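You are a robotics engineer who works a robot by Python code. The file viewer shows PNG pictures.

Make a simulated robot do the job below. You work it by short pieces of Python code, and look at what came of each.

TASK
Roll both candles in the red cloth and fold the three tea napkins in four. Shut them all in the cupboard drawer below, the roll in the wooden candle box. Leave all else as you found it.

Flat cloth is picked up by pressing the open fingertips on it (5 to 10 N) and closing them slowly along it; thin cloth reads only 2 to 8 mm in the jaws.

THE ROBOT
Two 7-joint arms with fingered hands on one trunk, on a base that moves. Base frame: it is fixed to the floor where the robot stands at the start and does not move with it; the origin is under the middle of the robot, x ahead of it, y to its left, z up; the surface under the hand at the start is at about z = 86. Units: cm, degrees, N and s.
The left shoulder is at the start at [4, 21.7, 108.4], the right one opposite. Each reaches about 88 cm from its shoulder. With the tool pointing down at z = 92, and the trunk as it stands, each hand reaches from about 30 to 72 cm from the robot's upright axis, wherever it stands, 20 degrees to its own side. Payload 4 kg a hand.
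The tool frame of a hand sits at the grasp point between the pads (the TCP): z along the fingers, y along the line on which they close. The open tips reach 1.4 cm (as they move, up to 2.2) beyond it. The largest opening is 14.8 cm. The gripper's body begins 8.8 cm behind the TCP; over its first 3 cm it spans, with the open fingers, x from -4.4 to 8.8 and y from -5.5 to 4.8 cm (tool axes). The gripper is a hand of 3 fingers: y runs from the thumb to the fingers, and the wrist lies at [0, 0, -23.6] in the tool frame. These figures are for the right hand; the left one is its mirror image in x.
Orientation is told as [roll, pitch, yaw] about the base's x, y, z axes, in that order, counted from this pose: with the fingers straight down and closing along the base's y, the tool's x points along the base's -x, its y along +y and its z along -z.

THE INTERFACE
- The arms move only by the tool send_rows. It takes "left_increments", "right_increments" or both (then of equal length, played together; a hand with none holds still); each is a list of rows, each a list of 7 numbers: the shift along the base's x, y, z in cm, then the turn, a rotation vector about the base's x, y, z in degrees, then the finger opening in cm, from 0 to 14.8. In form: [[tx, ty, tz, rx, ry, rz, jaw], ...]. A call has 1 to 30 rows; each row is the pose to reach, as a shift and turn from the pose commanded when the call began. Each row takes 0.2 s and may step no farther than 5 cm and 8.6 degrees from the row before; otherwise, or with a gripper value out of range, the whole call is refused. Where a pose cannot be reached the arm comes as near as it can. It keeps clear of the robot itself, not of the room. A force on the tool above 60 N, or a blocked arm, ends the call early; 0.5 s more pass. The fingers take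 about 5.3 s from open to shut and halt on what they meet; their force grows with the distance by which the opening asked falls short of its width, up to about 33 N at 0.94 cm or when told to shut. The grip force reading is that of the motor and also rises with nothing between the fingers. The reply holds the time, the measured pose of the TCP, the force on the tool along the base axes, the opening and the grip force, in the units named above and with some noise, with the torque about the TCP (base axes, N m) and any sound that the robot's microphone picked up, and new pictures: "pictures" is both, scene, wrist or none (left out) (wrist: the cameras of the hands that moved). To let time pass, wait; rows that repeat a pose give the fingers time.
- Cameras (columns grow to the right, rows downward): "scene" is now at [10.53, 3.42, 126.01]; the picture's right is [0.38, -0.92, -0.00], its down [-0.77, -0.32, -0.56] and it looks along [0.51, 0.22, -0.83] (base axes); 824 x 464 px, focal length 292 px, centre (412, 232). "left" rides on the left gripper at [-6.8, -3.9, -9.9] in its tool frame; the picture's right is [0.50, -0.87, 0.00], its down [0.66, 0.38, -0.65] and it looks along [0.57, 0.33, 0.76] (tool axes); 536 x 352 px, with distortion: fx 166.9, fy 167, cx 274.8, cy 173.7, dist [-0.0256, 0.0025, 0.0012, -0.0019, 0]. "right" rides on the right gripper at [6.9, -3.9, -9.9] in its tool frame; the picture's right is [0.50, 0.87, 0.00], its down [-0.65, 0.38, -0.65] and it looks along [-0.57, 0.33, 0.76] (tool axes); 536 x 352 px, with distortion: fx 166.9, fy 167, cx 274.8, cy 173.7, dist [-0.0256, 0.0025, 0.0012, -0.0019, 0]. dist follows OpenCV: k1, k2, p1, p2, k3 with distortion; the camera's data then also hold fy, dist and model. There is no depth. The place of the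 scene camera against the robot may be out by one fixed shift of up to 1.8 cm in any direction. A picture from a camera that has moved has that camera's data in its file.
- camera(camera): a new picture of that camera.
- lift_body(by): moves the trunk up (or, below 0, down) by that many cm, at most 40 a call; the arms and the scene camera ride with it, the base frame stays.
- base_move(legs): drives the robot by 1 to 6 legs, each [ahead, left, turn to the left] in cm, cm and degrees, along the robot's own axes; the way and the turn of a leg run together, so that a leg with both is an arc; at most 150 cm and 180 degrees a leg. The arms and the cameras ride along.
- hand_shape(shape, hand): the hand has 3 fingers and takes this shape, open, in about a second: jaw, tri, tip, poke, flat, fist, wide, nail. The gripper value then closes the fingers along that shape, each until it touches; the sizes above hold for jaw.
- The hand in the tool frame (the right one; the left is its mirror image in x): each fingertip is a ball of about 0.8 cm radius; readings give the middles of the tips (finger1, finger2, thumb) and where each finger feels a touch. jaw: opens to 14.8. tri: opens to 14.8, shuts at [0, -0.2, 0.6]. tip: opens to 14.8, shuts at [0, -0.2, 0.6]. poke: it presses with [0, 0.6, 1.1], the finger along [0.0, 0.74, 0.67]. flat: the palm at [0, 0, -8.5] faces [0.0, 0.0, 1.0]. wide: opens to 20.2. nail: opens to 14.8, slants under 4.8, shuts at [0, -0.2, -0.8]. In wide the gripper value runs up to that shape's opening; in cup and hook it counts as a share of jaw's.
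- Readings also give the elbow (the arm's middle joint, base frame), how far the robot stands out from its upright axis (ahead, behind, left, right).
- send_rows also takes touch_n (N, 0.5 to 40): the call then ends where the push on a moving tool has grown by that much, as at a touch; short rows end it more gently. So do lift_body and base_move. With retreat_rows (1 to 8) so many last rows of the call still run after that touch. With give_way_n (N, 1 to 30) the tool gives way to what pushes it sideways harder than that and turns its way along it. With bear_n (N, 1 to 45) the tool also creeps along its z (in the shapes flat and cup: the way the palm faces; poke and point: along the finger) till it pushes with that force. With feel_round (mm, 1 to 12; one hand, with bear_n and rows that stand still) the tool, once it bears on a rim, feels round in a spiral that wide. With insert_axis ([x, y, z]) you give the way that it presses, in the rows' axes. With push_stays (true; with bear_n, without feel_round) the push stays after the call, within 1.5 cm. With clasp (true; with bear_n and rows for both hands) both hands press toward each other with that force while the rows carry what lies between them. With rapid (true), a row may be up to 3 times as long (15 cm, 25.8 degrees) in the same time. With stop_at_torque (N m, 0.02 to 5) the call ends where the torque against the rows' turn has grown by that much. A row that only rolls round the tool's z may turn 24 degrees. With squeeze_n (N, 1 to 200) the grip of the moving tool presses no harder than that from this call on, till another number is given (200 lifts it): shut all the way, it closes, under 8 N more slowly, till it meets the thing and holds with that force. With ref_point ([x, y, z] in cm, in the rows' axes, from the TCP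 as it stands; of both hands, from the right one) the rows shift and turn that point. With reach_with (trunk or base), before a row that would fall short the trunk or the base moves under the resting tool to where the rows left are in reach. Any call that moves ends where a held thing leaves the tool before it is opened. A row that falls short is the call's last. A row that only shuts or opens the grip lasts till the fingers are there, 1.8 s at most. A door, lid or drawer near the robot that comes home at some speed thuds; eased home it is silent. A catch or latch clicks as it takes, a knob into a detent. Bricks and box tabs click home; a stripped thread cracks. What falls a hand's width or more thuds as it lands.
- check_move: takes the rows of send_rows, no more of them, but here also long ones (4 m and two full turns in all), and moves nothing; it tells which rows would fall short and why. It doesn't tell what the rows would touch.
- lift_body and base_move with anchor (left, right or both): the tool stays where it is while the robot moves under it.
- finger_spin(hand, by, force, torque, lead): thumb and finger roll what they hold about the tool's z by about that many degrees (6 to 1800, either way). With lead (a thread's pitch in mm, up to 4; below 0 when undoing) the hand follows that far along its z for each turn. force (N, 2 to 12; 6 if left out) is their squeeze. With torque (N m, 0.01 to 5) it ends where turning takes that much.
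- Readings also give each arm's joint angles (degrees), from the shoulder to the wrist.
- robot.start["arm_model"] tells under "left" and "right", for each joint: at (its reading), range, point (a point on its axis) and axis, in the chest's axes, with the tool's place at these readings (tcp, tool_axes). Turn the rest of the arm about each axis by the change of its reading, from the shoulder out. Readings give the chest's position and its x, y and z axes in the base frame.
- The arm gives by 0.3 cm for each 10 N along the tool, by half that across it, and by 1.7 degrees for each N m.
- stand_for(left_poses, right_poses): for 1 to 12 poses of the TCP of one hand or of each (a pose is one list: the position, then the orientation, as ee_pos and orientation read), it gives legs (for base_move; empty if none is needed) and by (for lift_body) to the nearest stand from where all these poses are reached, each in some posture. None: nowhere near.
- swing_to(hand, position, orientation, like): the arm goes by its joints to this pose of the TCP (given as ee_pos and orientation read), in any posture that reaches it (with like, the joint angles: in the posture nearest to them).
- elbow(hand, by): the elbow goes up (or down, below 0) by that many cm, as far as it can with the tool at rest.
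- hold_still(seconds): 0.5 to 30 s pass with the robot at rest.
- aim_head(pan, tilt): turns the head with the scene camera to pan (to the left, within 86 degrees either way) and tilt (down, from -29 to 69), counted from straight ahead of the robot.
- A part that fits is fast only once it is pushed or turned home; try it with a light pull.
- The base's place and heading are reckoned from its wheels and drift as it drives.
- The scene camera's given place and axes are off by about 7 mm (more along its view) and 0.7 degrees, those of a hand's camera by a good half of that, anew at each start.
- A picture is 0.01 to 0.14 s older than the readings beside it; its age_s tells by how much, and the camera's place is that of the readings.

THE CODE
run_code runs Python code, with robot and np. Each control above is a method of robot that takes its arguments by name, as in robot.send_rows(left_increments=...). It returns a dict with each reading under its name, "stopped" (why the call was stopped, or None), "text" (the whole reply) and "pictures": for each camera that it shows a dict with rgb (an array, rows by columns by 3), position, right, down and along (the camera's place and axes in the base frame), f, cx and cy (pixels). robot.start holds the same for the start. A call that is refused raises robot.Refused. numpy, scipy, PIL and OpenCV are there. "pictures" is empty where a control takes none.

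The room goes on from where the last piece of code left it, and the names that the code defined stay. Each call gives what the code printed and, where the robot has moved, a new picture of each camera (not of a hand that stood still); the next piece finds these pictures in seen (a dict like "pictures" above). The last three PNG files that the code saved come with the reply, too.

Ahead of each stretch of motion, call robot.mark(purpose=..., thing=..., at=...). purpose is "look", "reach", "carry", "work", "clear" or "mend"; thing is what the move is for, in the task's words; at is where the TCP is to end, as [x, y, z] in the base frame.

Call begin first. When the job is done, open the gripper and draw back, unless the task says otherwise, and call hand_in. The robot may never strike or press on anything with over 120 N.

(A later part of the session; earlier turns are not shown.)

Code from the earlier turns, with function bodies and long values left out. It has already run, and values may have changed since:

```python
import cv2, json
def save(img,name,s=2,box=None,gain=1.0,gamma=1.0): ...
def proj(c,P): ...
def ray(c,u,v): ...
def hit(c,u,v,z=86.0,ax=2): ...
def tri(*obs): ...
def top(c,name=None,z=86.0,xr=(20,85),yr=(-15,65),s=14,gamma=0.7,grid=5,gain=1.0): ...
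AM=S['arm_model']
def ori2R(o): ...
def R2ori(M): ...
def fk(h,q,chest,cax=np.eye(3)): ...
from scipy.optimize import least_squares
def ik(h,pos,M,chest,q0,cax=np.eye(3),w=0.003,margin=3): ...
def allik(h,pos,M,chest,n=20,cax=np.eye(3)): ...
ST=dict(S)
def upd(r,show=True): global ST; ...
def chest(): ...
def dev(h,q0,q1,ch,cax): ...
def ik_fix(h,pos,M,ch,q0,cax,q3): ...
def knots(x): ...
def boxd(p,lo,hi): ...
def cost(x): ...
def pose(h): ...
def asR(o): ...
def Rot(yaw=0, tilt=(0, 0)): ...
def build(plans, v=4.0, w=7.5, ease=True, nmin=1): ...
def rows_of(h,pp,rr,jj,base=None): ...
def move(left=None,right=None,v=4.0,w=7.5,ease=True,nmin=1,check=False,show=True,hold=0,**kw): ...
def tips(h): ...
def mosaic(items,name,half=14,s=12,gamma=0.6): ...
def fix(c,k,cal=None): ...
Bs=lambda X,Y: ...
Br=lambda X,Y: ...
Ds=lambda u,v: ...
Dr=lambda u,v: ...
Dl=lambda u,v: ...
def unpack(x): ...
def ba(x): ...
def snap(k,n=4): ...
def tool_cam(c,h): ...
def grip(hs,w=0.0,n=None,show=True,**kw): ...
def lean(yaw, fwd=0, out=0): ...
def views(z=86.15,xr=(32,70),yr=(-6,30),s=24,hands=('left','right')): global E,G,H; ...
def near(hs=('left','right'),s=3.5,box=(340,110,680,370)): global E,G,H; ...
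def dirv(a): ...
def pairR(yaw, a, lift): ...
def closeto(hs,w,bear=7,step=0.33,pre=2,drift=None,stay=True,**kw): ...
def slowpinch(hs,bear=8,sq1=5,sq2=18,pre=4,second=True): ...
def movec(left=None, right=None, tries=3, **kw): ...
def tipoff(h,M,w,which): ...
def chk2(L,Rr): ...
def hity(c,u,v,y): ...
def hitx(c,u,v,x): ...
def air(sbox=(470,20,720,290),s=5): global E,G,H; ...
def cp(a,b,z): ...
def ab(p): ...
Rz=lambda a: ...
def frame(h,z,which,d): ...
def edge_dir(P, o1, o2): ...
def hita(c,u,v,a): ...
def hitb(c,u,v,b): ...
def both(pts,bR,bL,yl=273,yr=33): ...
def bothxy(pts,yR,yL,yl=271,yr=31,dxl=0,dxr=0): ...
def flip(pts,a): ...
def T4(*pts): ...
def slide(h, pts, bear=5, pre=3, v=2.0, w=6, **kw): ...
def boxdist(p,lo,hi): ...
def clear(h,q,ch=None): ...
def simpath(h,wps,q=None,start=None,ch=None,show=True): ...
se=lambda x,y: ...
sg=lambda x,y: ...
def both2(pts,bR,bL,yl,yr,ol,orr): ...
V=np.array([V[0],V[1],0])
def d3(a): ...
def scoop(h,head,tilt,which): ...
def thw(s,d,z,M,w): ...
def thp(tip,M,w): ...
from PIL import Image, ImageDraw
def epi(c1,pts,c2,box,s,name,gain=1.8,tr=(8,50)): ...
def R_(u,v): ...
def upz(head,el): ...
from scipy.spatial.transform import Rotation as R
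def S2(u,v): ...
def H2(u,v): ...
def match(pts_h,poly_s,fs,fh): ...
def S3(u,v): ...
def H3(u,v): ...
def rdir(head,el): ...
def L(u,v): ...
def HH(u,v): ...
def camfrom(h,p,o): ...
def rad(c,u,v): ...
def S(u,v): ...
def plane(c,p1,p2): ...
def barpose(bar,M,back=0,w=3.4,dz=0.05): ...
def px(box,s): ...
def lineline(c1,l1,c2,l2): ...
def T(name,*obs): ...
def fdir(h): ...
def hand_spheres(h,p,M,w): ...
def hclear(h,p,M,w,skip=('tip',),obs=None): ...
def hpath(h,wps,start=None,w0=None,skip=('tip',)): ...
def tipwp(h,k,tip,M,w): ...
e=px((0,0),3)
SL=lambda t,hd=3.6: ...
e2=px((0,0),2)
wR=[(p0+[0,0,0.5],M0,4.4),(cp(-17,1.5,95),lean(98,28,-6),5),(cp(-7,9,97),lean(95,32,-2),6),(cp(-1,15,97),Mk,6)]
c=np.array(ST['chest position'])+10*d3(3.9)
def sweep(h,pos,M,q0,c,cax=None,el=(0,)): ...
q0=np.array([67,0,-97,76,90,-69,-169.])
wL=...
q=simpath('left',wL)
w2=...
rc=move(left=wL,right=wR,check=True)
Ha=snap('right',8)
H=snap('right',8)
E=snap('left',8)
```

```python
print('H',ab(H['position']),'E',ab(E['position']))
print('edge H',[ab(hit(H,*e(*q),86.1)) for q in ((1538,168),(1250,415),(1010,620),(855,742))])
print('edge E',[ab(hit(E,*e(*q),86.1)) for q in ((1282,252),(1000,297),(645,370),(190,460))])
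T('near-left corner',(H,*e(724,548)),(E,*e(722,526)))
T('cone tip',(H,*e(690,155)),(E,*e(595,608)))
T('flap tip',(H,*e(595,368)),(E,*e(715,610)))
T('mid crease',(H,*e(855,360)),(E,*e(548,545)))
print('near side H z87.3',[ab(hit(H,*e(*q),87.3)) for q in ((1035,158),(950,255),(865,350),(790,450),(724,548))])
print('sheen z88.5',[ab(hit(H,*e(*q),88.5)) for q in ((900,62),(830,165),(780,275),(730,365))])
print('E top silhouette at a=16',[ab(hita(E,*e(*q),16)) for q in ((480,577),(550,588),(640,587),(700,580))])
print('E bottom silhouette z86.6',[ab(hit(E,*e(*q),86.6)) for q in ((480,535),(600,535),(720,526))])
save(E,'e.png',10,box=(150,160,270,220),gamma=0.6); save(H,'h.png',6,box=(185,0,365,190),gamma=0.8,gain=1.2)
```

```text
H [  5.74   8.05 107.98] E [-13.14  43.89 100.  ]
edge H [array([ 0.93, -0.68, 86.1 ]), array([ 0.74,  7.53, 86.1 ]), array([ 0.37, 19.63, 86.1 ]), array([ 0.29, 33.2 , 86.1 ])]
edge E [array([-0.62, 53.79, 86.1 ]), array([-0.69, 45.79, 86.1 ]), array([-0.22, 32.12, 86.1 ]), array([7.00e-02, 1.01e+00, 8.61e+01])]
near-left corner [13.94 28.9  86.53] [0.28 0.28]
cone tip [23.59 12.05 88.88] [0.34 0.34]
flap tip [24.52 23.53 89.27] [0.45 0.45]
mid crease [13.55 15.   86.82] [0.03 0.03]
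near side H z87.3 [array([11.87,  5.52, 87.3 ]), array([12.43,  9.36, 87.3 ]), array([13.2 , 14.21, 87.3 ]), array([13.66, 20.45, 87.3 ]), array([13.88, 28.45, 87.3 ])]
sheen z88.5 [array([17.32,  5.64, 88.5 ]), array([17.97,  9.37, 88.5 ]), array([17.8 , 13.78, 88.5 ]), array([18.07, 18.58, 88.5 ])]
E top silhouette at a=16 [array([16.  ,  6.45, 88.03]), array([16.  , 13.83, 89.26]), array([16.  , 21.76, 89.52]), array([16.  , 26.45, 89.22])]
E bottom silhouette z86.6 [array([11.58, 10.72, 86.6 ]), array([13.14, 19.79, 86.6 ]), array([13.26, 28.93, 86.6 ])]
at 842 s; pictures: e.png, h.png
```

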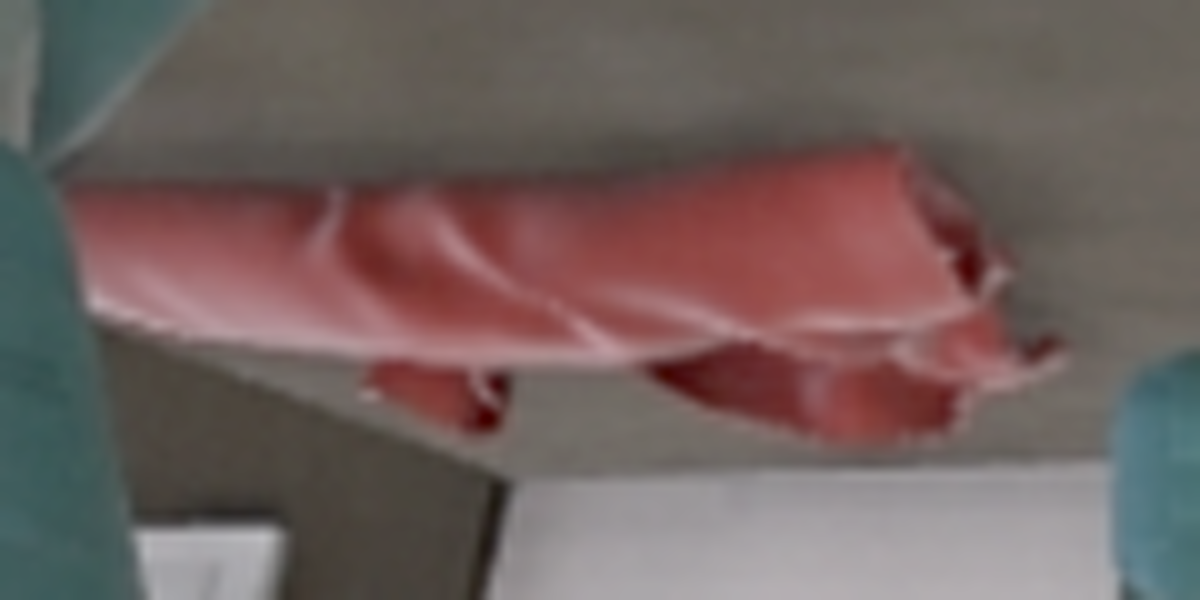

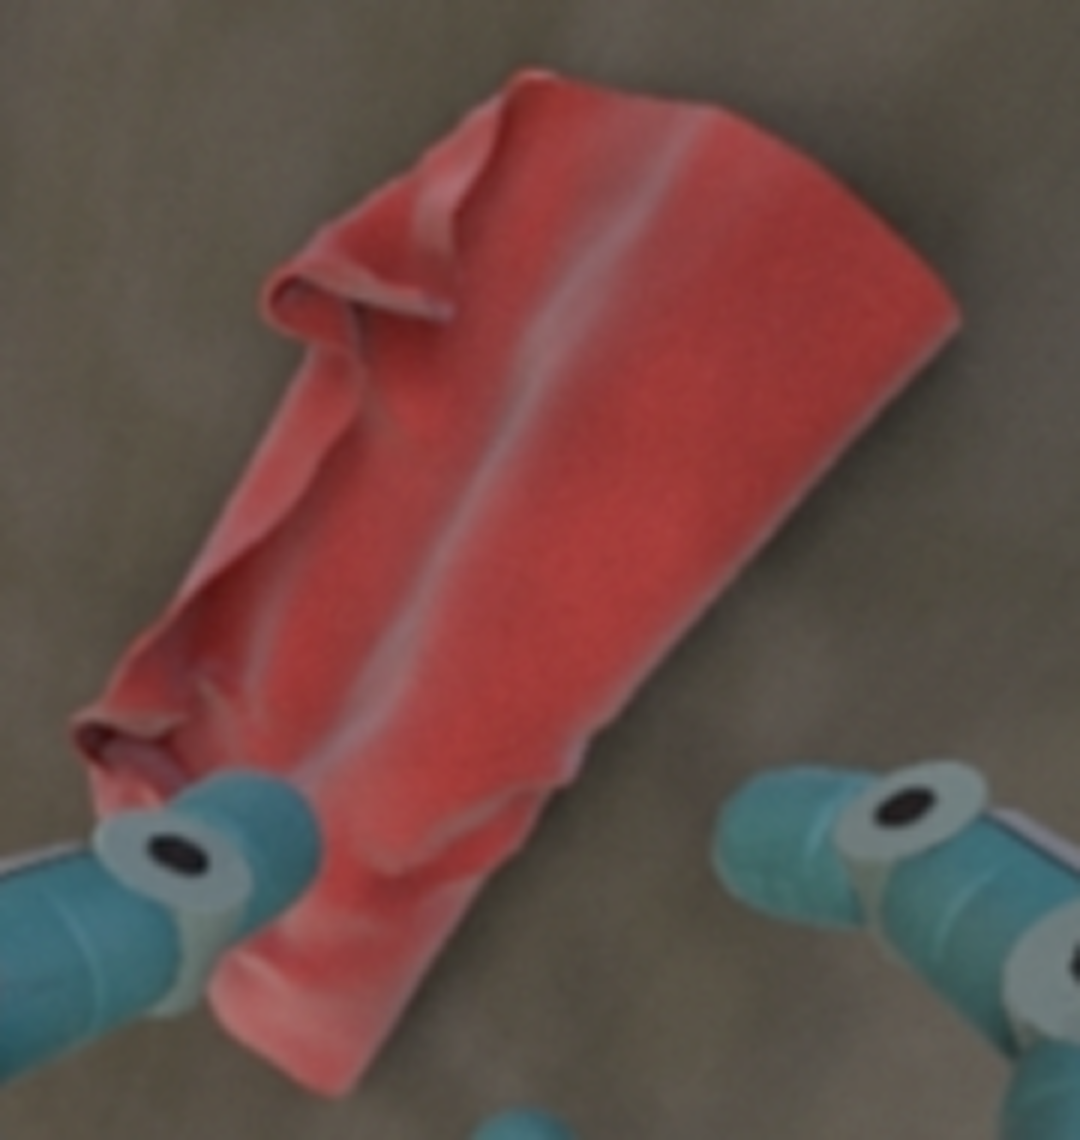

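```python
ims=[]
for k in ('ct','Hp1','Hp2','Hp3','H0','Hq','E0','Gp'):
    a=globals()[k]['rgb']; a=(np.clip((a/255.)**0.65,0,1)*255).astype(np.uint8); a=cv2.resize(a,(536,352)); a=np.ascontiguousarray(a); cv2.putText(a,k,(5,20),0,0.7,(255,255,0),2); ims.append(a)
ims.append(np.zeros_like(ims[0]))
Image.fromarray(np.vstack([np.hstack(ims[i:i+3]) for i in (0,3,6)])).save('p.png')
print(list(robot.start['pictures'].keys()))
S0=robot.start['pictures']
for k in S0: save(S0[k],'s_%s.png'%k,2,gamma=0.7) if k!='right' else None
```

```text
['scene', 'right', 'left']
at 842 s; pictures: p.png, s_scene.png, s_left.png
```

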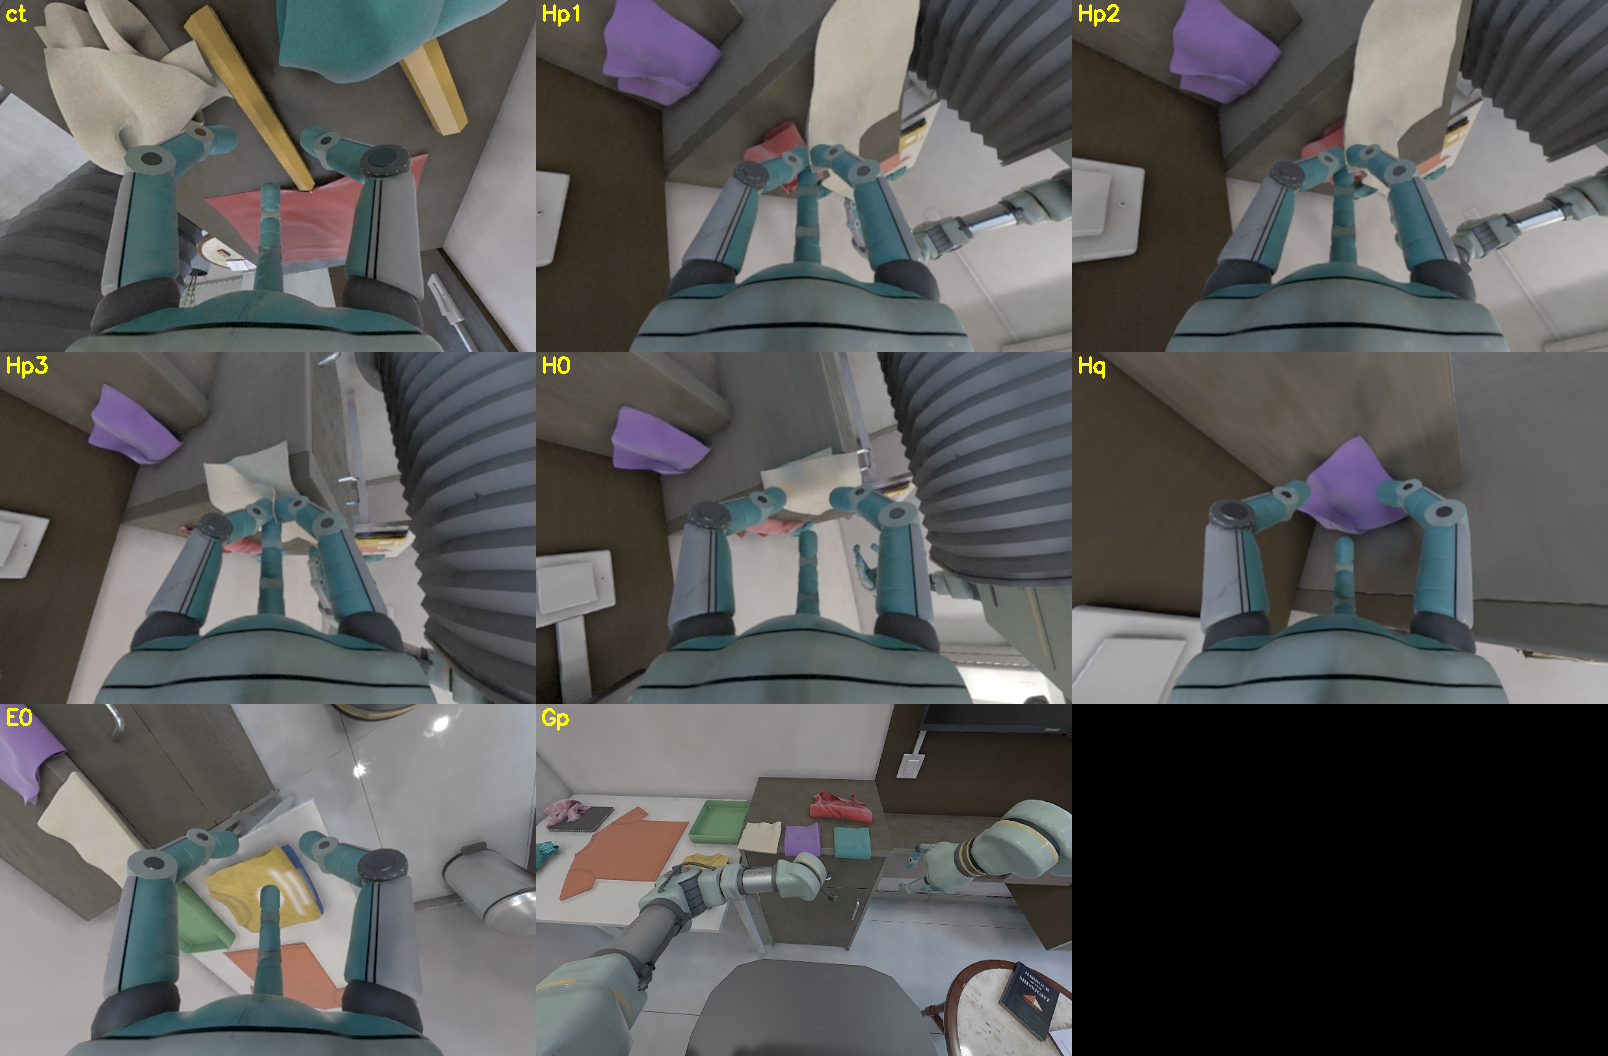

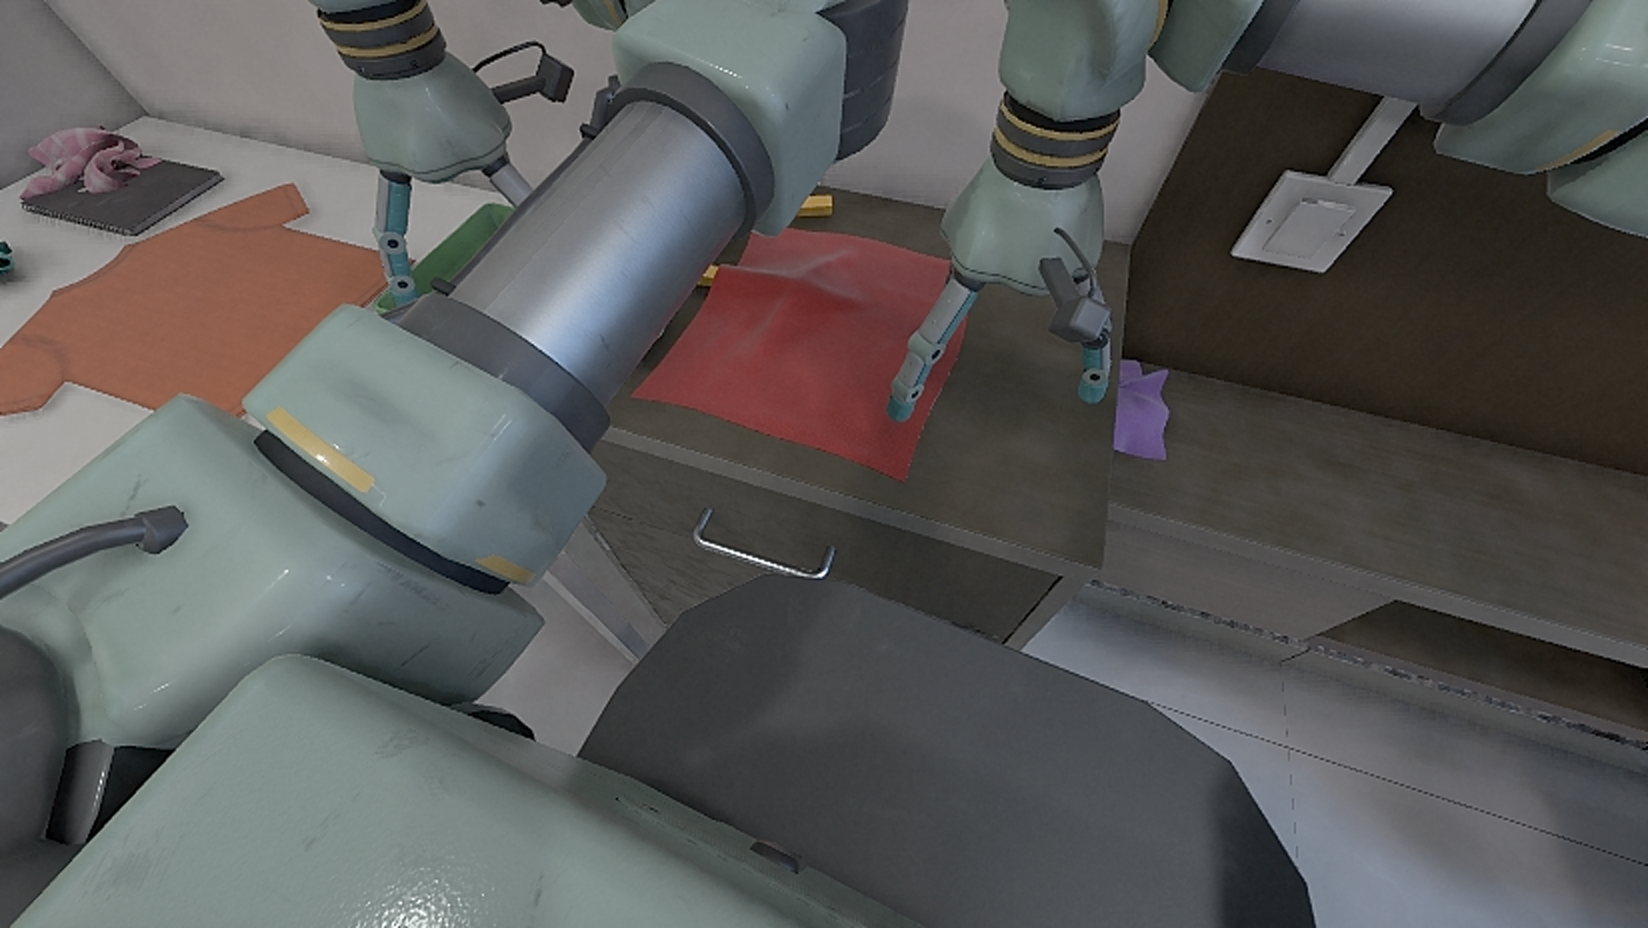

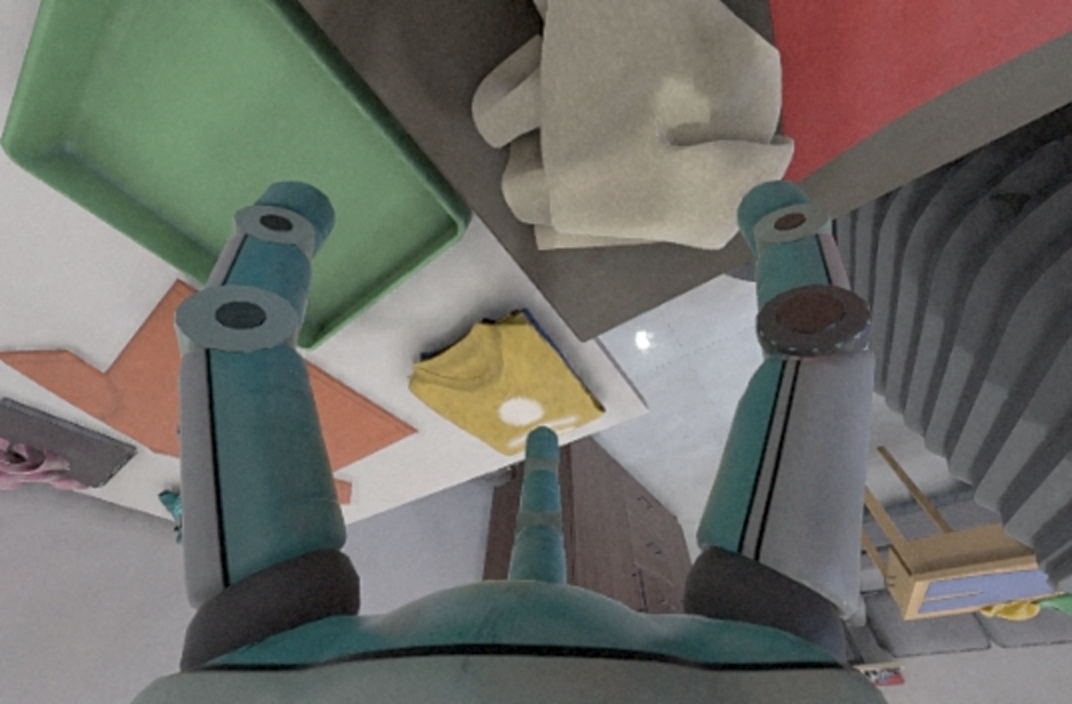

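```python
def fork(h,k,mid,M,w):
    # mid: point midway between the two tips opposite finger k
    return (np.array(mid,float)-M@(-fdir(h)[k]*(w/2+0.8)/2+[0,0,0.6]),M,w)
Mk=lean(94.4,35,0)
wp=[fork('right','th',cp(18,17.2,93),Mk,6),fork('right','th',cp(21.5,17.2,90.8),Mk,6),fork('right','th',cp(21.5,17.2,87.7),Mk,6)]
simpath('right',wp); rc=move(right=wp,check=True)
if 'every row' in rc['text']:
    robot.mark(purpose='reach',thing='roll of candles in the red cloth',at=[float(x) for x in wp[-1][0]])
    r=move(right=wp,v=2.0)
    print([ab(t) for t in tips('right')],r.get('right_touch'))
    G=snap('scene',8);H=snap('right',8);E=snap('left',8)
    save(H,'h.png',3,gamma=0.6); save(E,'e.png',10,box=(150,160,270,240),gamma=0.6)
```

```text
r [52.8 11.  94.6] q [  91.   10.  -95.   51. -132.   73.   28.] err 0.00 elb [ 18.  -7. 115.] wr [ 39.  10. 114.] clear 23.3
r [56.3 11.2 92.4] q [  87.   -1.  -91.   24. -125.   66.   12.] err 0.00 elb [ 17.  -0. 113.] wr [ 43.  10. 112.] clear 21.1
r [56.3 11.2 89.3] q [  84.   -3.  -90.   19. -125.   62.   11.] err 0.00 elb [ 17.   1. 111.] wr [ 43.  10. 109.] clear 18.0
7 rows: every row is in reach
right fingertips at the last pose, as now bent (base frame): [[55.3, 7.8, 87.7], [54.9, 14.4, 87.7], [59.7, 11.5, 91.0]]
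t=845.1 stop=None
  l p=[29.79, 32.73, 93.96] o=[14.7, 18.9, -158.8] F=[0.2, 0.0, 0.7] w=9.0 g=0.1 q=[91, 39, -89, 110, 99, -89, 24]
  r p=[56.56, 11.31, 89.23] o=[-35.0, 0.6, 94.2] F=[-0.2, 3.7, -0.1] w=5.71 g=0.1 q=[85, 0, -91, 25, -125, 63, 15]
   ["right joints allow a turn about the tool's z of: [160.0, -190.0]", 'stops so far: 1']
[array([21.74, 13.99, 87.64]), array([21.69, 20.65, 87.68]), array([26.36, 17.44, 90.82])] None
at 845 s; pictures: scene, right, h.png, e.png
```

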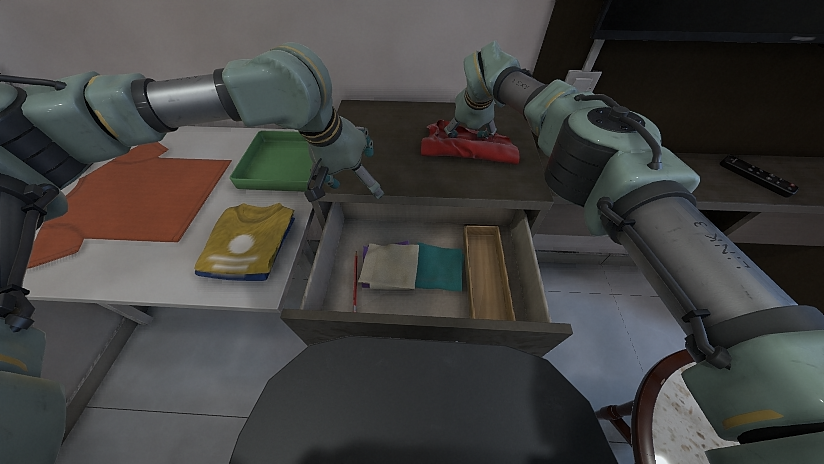

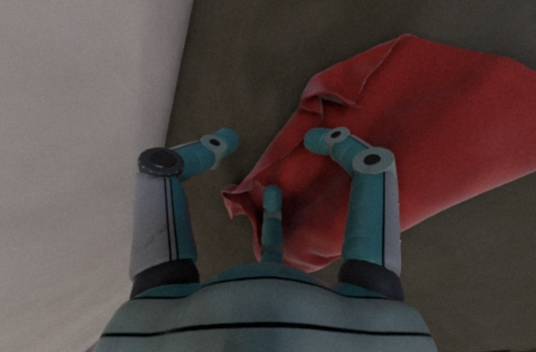

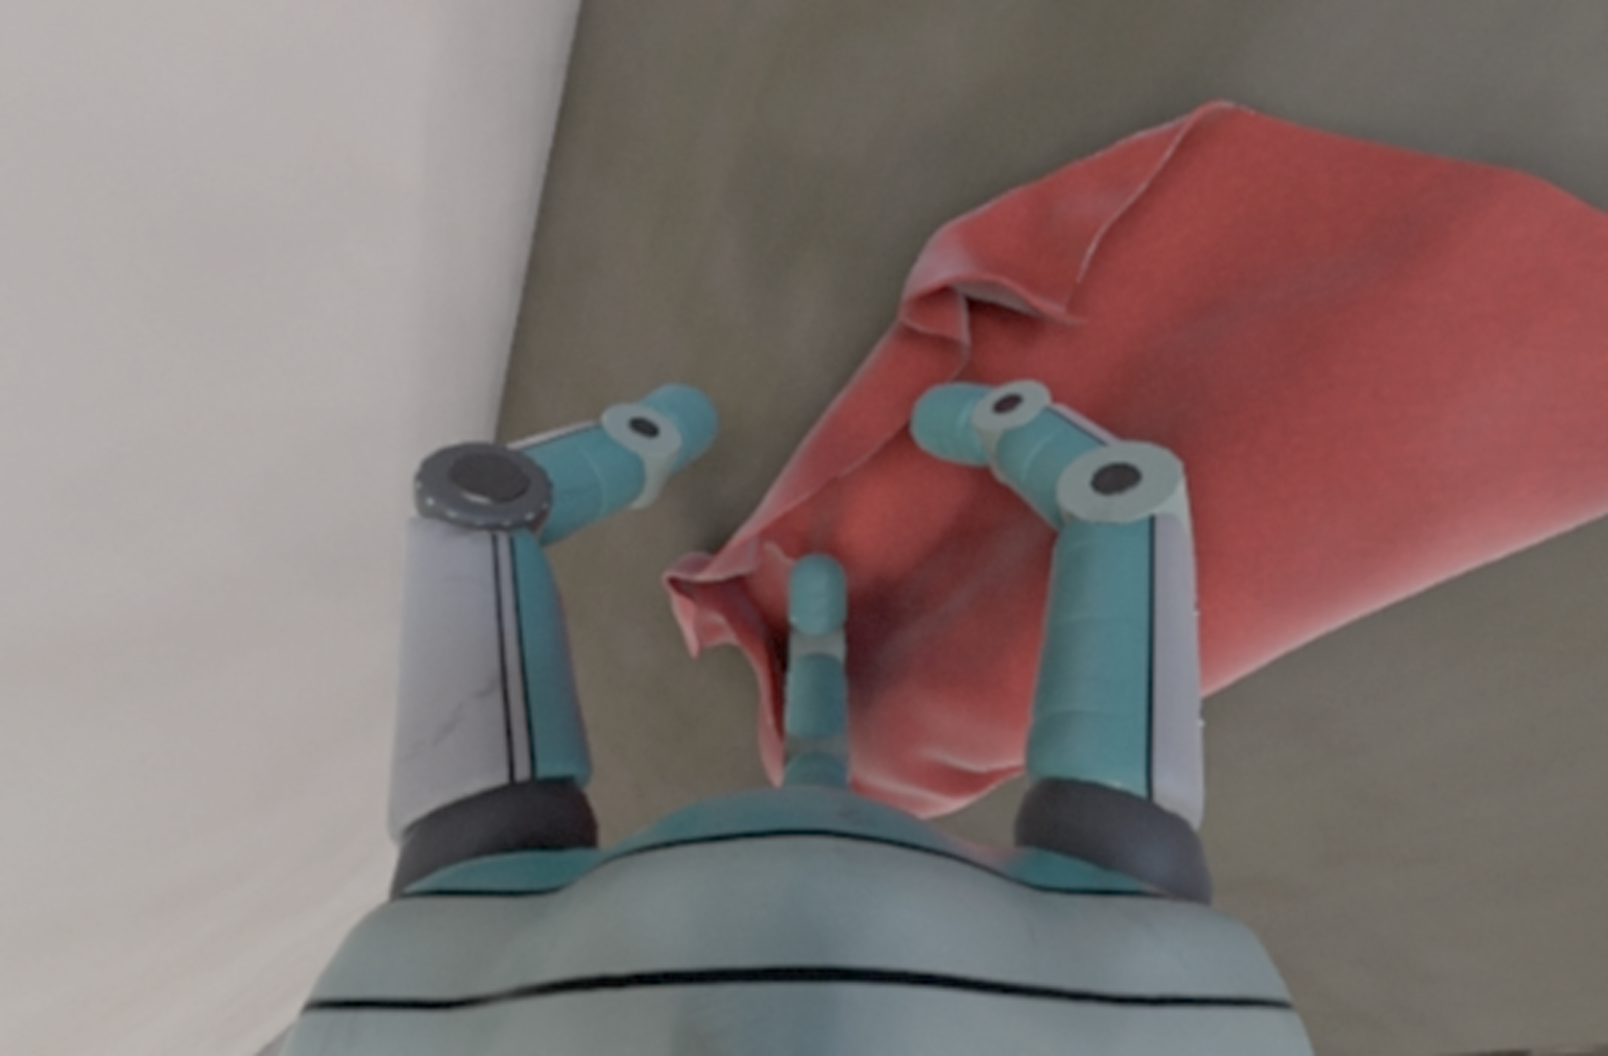

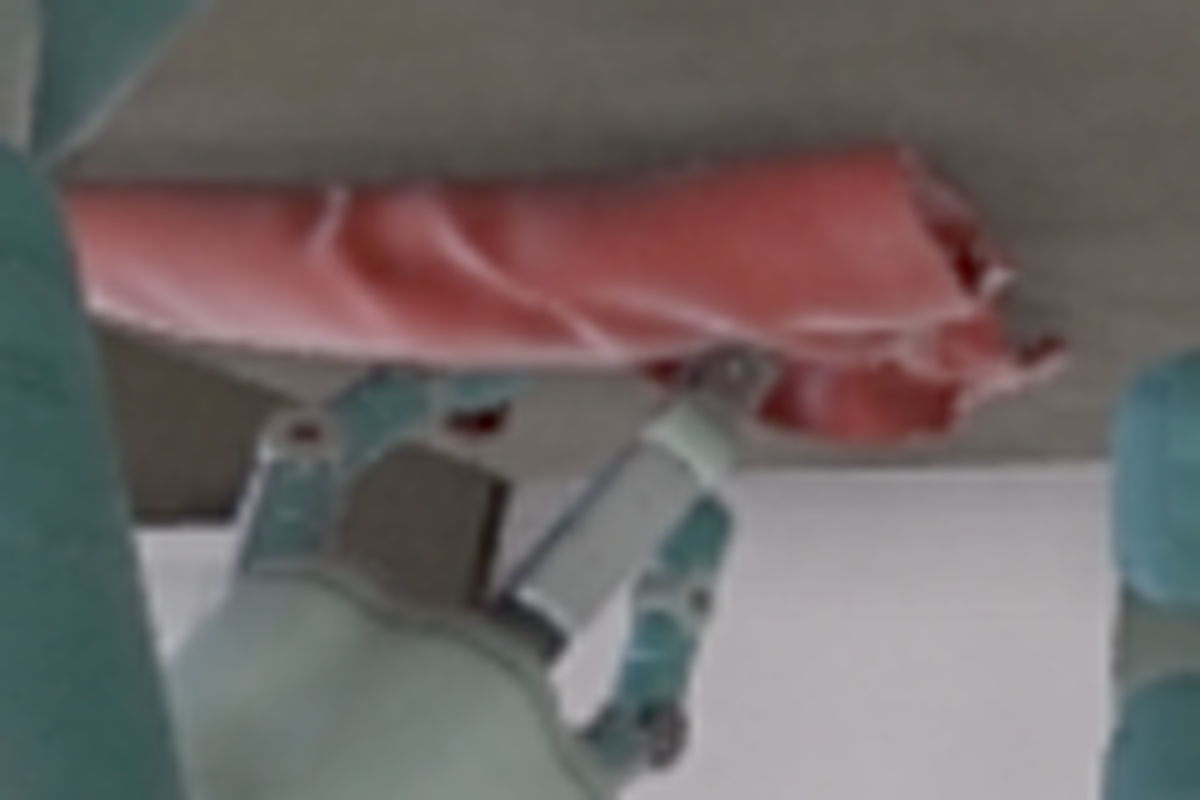

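```python
wp=[fork('right','th',cp(19.5,17.2,87.6),lean(94.4,29,0),6),fork('right','th',cp(16.5,17.15,87.6),lean(94.4,23,0),6),fork('right','th',cp(11.0,17.05,87.6),lean(94.4,22,0),6)]
simpath('right',wp)
robot.mark(purpose='work',thing='roll of candles in the red cloth',at=[float(x) for x in wp[-1][0]])
r=move(right=wp,v=0.8,w=3,touch_n=10)
print([ab(t) for t in tips('right')],r.get('right_touch'))
G=snap('scene',8);H=snap('right',8);E=snap('left',8)
save(H,'h.png',2,gamma=0.6); save(E,'e.png',6,box=(100,90,320,240),gamma=0.6); top(G,'t.png',z=87.3,xr=(28,60),yr=(-10,32),s=26,gamma=0.6)
```

```text
r [54.5 11.1 89. ] q [  85.   -4.  -90.   16. -122.   69.    5.] err 0.01 elb [ 17.   2. 112.] wr [ 43.  10. 110.] clear 18.4
r [51.6 10.9 88.9] q [  87.    1.  -93.   29. -123.   78.    8.] err 0.00 elb [ 17.  -2. 113.] wr [ 42.  10. 111.] clear 19.1
r [46.2 10.5 88.9] q [  89.   13.  -96.   60. -129.   83.   26.] err 0.00 elb [ 17.  -9. 113.] wr [ 37.  10. 111.] clear 19.5
t=849.9 stop=None
  l p=[29.78, 32.69, 93.96] o=[14.7, 18.9, -158.8] F=[0.6, 0.1, 0.9] w=9.0 g=0.1 q=[91, 39, -89, 110, 99, -89, 24]
  r p=[45.97, 10.34, 89.03] o=[-22.1, 0.5, 94.2] F=[1.4, 2.1, 2.1] w=5.81 g=0.1 q=[89, 14, -97, 63, -128, 82, 28]
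   ["right joints allow a turn about the tool's z of: [160.0, -200.0]", 'stops so far: 1']
[array([10.79, 13.61, 87.76]), array([10.75, 20.27, 87.8 ]), array([16.01, 17.05, 89.82])] None
at 850 s; pictures: scene, right, h.png, e.png, t.png
```

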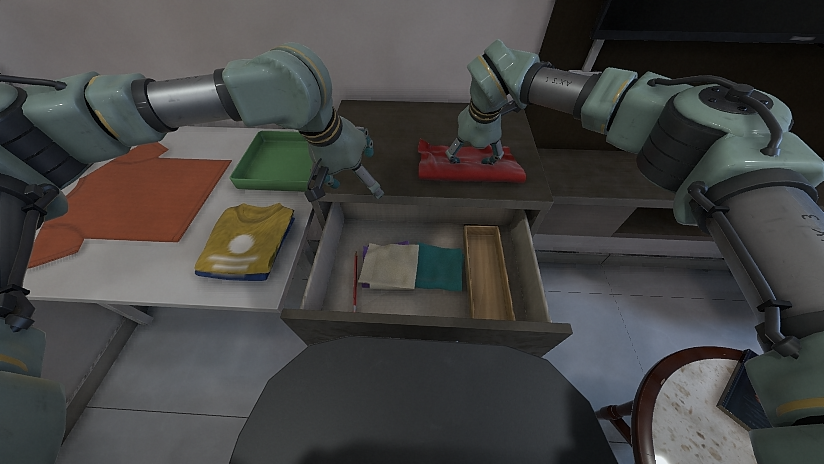

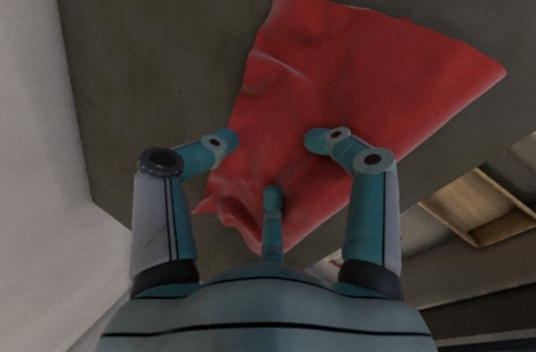

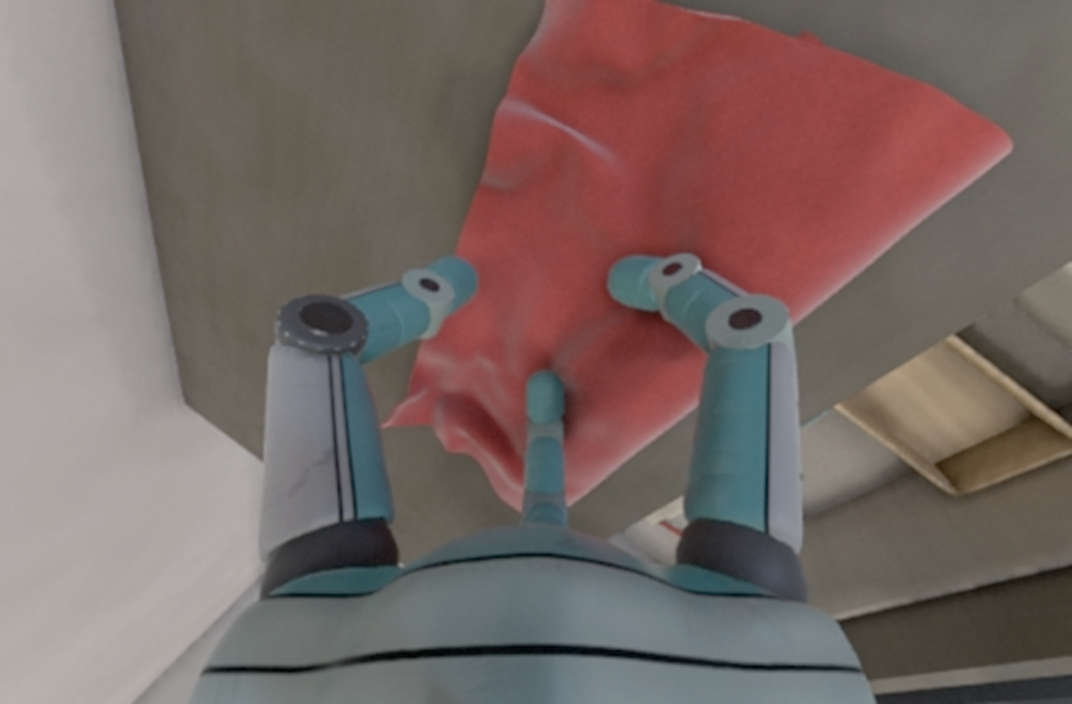

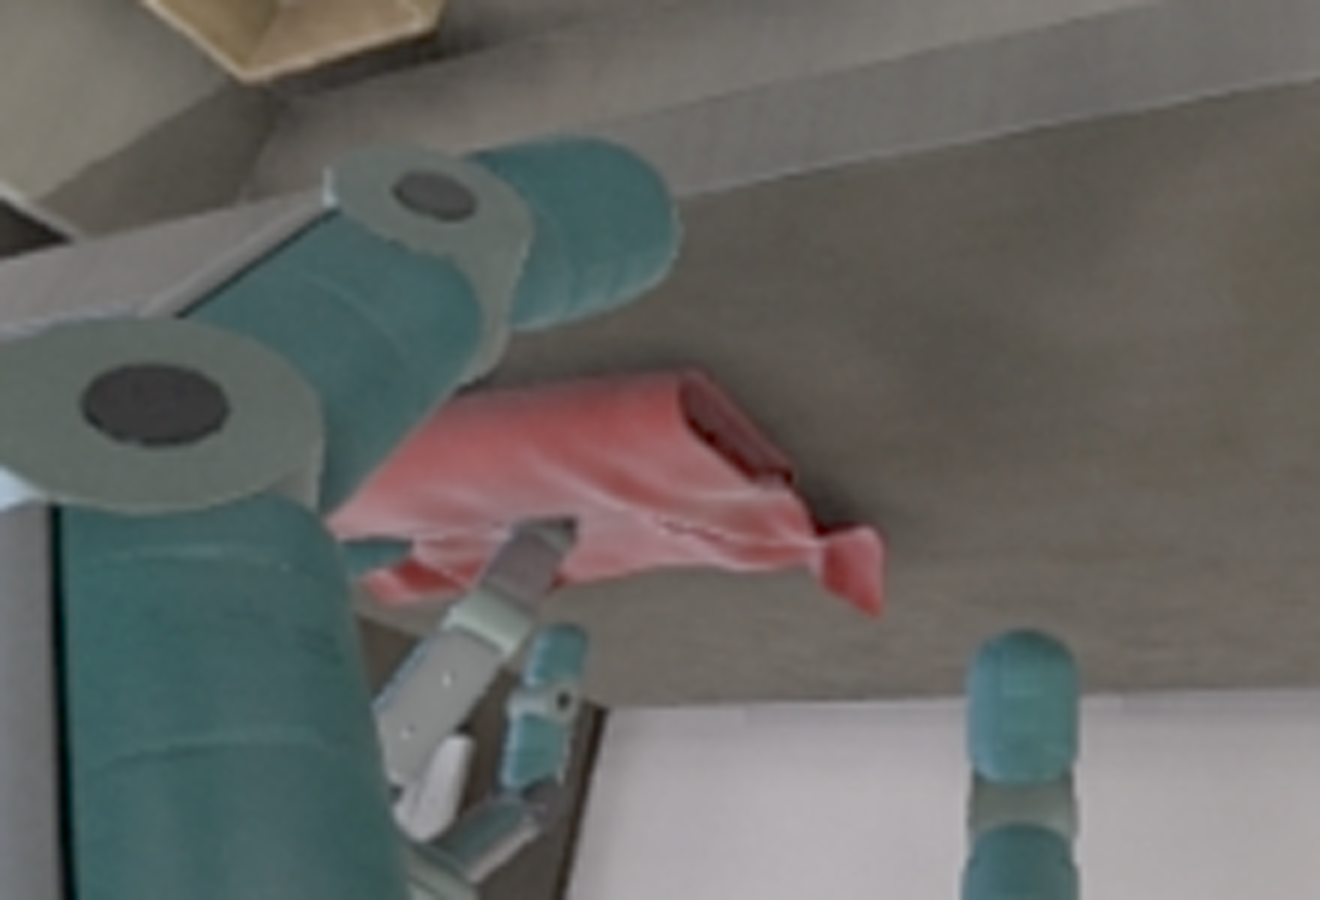

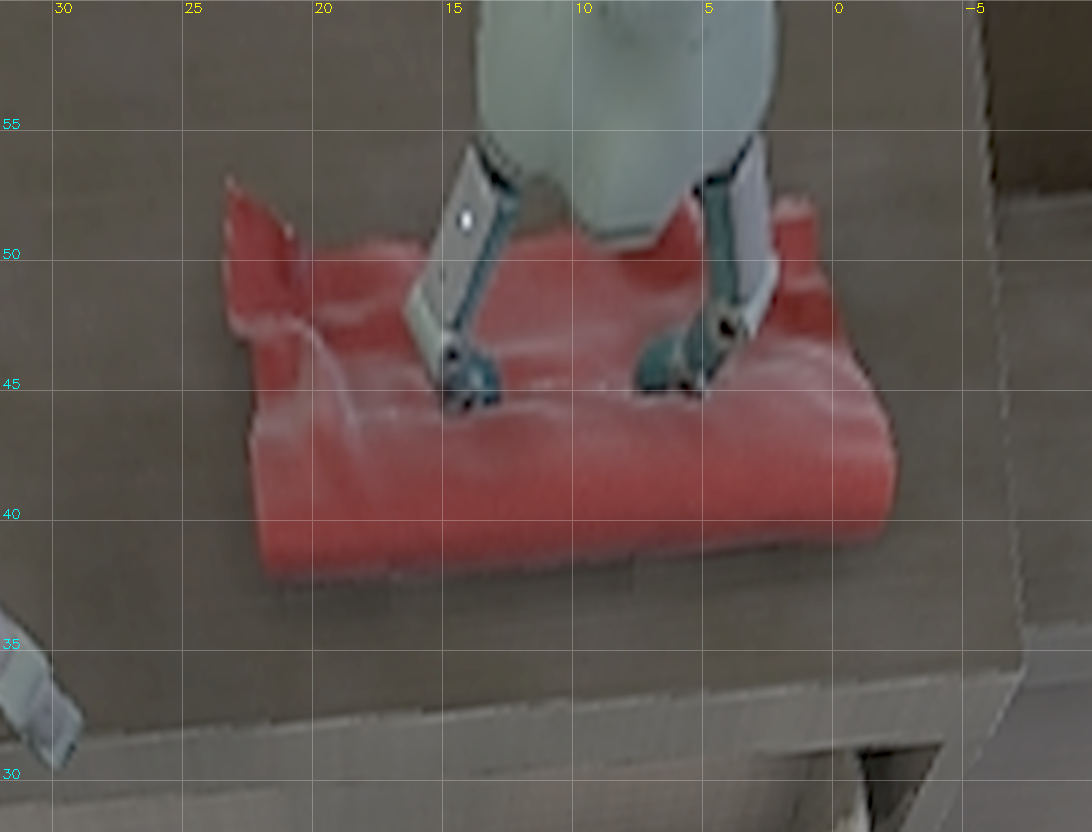

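```python
e6=px((100,90),6)
print('near side H',[ab(hit(H,*e2(*q),87.2)) for q in ((1012,150),(900,240),(800,320),(690,410),(575,503))])
print('edge H',[ab(hit(H,*e2(*q),86.1)) for q in ((1068,265),(950,336),(840,405),(612,540))])
print('tail end H',[ab(hit(H,*e2(*q),86.4)) for q in ((545,15),(500,110),(465,230),(420,345))])
print('right end H',[ab(hit(H,*e2(*q),87.5)) for q in ((1012,148),(930,85),(805,38),(660,5))])
T('near-left',(H,*e2(568,508)),(E,*e6(690,372)))
print('E near bottom',[ab(hit(E,*e6(*q),86.5)) for q in ((460,395),(690,372))])
print('E top silhouette at a=8.5',[ab(hita(E,*e6(*q),8.5)) for q in ((340,535),(440,530),(540,518))])
```

```text
near side H [array([ 5.49,  4.7 , 87.2 ]), array([ 5.46,  7.57, 87.2 ]), array([ 5.4 , 11.02, 87.2 ]), array([ 5.19, 16.59, 87.2 ]), array([ 4.79, 26.4 , 87.2 ])]
edge H [array([ 0.88,  5.25, 86.1 ]), array([ 0.88,  8.47, 86.1 ]), array([ 0.74, 12.65, 86.1 ]), array([ 0.4 , 28.63, 86.1 ])]
tail end H [array([18.71,  8.59, 86.4 ]), array([18.85, 11.75, 86.4 ]), array([18.19, 16.65, 86.4 ]), array([17.88, 24.32, 86.4 ])]
right end H [array([ 5.7 ,  4.79, 87.5 ]), array([ 8.37,  4.89, 87.5 ]), array([11.58,  5.67, 87.5 ]), array([15.31,  6.93, 87.5 ])]
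near-left [ 4.55 28.62 86.42] [0.38 0.38]
E near bottom [array([ 4.6 , 21.82, 86.5 ]), array([ 4.9 , 28.79, 86.5 ])]
E top silhouette at a=8.5 [array([ 8.5 , 13.99, 88.35]), array([ 8.5 , 18.04, 88.49]), array([ 8.5 , 21.72, 88.38])]
at 850 s; pictures: none, as the robot has not moved
```

```python
wp=[fork('right','th',cp(6.65,16.9,87.6),lean(94.4,22,0),6)]
robot.mark(purpose='work',thing='roll of candles in the red cloth',at=[float(x) for x in wp[-1][0]])
r=move(right=wp,v=0.7,touch_n=10)
print([ab(t) for t in tips('right')],r.get('right_touch'))
H=snap('right',8); save(H,'h0.png',2,gamma=0.6)
Mo=lean(63.6,0,-25)
wp=[fork('right','th',cp(7.4,16.8,89.5),lean(94.4,20,0),6),(cp(8,12,94),lean(88,16,-5),5),(cp(4,-3,92),lean(70,5,-20),2),(cp(2.2,-5.5,84.2),Mo,0.5)]
simpath('right',wp); hpath('right',wp,skip=())
rc=move(right=wp,check=True)
```

```text
t=852.2 stop=None
  l p=[29.78, 32.7, 93.96] o=[14.7, 18.9, -158.8] F=[0.4, 0.3, 1.1] w=9.0 g=0.1 q=[91, 39, -89, 110, 99, -89, 24]
  r p=[41.83, 10.04, 88.98] o=[-22.0, 0.4, 94.2] F=[2.3, 2.7, 4.4] w=5.81 g=0.1 q=[90, 19, -98, 78, -132, 84, 37]
   ["right joints allow a turn about the tool's z of: [150.0, -220.0]", 'stops so far: 1']
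[array([ 6.64, 13.54, 87.71]), array([ 6.6 , 20.2 , 87.76]), array([11.86, 16.97, 89.76])] None
r [42.6 10.  90.7] q [  92.   17.  -98.   71. -128.   86.   31.] err 0.00 elb [ 17. -12. 116.] wr [ 35.  10. 113.] clear 20.6
r [41.9  5.1 94. ] q [  94.   26.  -94.   73. -121.   89.   28.] err 0.00 elb [ 16. -17. 117.] wr [ 36.   3. 117.] clear 23.4
r [ 38.8 -10.1  92. ] q [  88.   44.  -87.   65. -103.   94.   15.] err 0.00 elb [ 11. -27. 114.] wr [ 37. -18. 114.] clear 23.9
r [ 37.1 -12.7  84.2] q [ 79.  44. -86.  56. -98.  93.  11.] err 0.00 elb [ 10. -27. 109.] wr [ 38. -23. 106.] clear 19.1
   hand [ 8.98 16.84 90.71] (np.float64(1.0), 'f1 tip', 0)
   hand [ 8. 12. 94.] (np.float64(2.9), 'f1 tip', 0)
   hand [ 4. -3. 92.] (np.float64(4.4), 'f1 tip', 0)
   hand [ 2.2 -5.5 84.2] (np.float64(1.8), 'f2 mid', 0)
11 rows: every row is in reach
right fingertips at the last pose, as now bent (base frame): [[33.8, -14.3, 82.6], [36.8, -8.9, 85.0], [40.4, -13.8, 82.7]]
at 852 s; pictures: scene, right, h0.png
```

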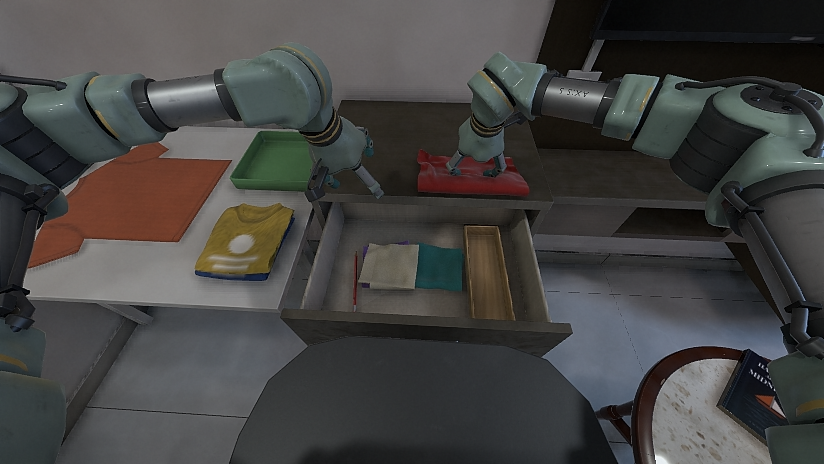

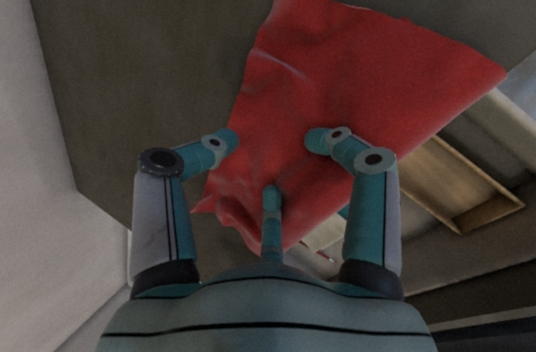

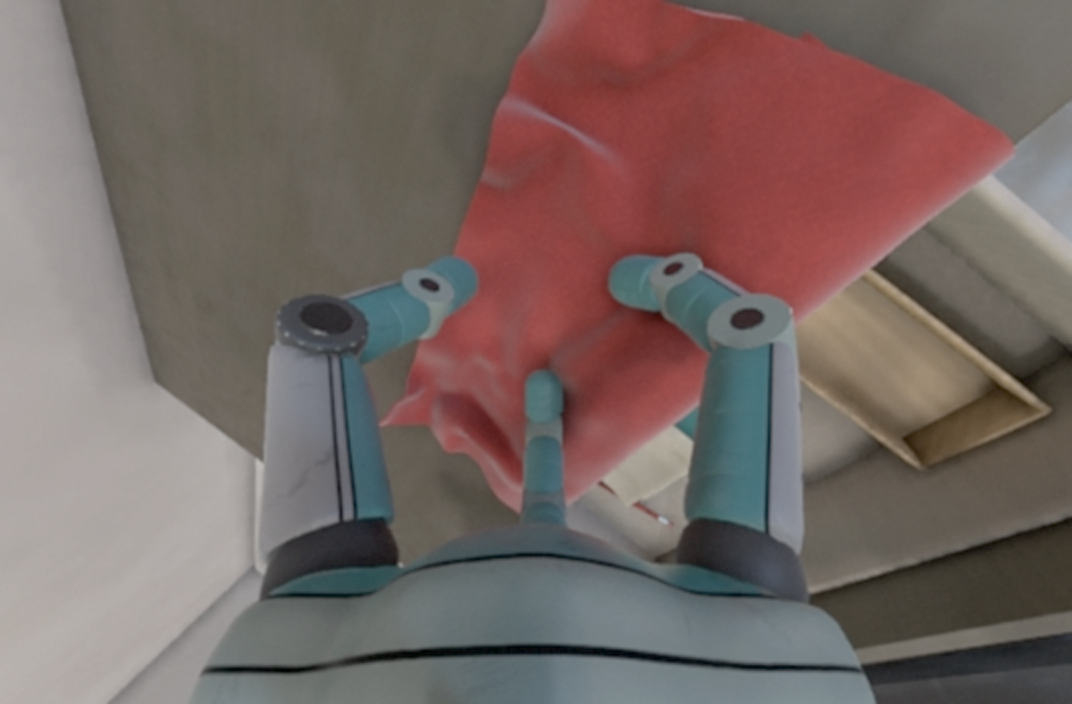

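```python
wR=[fork('right','th',cp(7.4,16.8,89.5),lean(94.4,20,0),6),(cp(8,12,94),lean(88,16,-5),5),(cp(4,-3,92),lean(70,5,-20),2.5),(cp(2.2,-5.5,84.2),Mo,0.6)]
pl,Ml=pose('left'); Mf=lambda f: lean(214.4,f,0)
wL=[(pl,Ml,9),(pl-1.0*V,Ml,9),(cp(-1,28,94),lean(208,23,4),9.4),fork('left','f2',cp(-1.5,16.6,91.0),Mf(24),9.6)]
simpath('left',wL); hpath('left',wL,skip=())
rc=move(left=wL,right=wR,check=True)
if 'every row' in rc['text']:
    robot.mark(purpose='reach',thing='roll of candles in the red cloth',at=[float(x) for x in wL[-1][0]])
    r=move(left=wL,right=wR,v=2.6)
    G=snap('scene',8);H=snap('right',10);E=snap('left',8)
    save(H,'h.png',3,gamma=0.6); save(E,'e.png',3,gamma=0.6); save(H,'h0.png',10,box=(210,60,340,160),gamma=0.5)
```

```text
l [29.8 32.7 94. ] q [ 91.  39. -90. 109.  99. -89.  23.] err 0.00 elb [  7.  60. 115.] wr [ 21.  36. 116.] clear 26.2
l [29.8 31.7 94. ] q [ 91.  38. -90. 109.  99. -90.  25.] err 0.00 elb [  7.  59. 115.] wr [ 21.  35. 116.] clear 26.2
l [32.  20.6 94. ] q [ 94.  18. -94.  98. 100. -94.  44.] err 0.00 elb [ 13.  48. 117.] wr [ 23.  22. 116.] clear 25.9
l [34.5  9.4 92.7] q [ 93.  -3. -96.  76. 100. -96.  51.] err 0.00 elb [ 15.  35. 117.] wr [ 25.   9. 114.] clear 24.1
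   hand [-2.58 40.21 93.96] (np.float64(6.3), 'th tip', 0)
   hand [-2.58 39.21 93.96] (np.float64(6.3), 'th tip', 0)
   hand [-1. 28. 94.] (np.float64(6.0), 'th tip', 0)
   hand [ 0.81 16.66 92.69] (np.float64(4.4), 'f1 tip', 0)
11 rows: every row is in reach
left fingertips at the last pose, as now bent (base frame): [[32.6, 4.6, 91.1], [39.5, 9.7, 94.3], [32.0, 13.8, 91.0]]
right fingertips at the last pose, as now bent (base frame): [[33.8, -14.3, 82.6], [36.8, -8.9, 85.0], [40.4, -13.8, 82.7]]
t=856.6 stop=None
  l p=[34.51, 9.33, 92.69] o=[13.0, 20.4, -143.4] F=[0.4, 0.2, 0.2] w=9.55 g=0.0 q=[94, -2, -97, 77, 100, -95, 52]
  r p=[37.06, -12.62, 83.93] o=[13.1, -21.6, 61.5] F=[-1.2, 0.2, -1.4] w=0.5 g=0.1 q=[79, 44, -86, 58, -97, 92, 11]
   ["left joints allow a turn about the tool's z of: [220.0, -120.0]", "right joints allow a turn about the tool's z of: [160.0, -180.0]", 'stops so far: 1']
at 857 s; pictures: scene, right, left, h.png, e.png, h0.png
```

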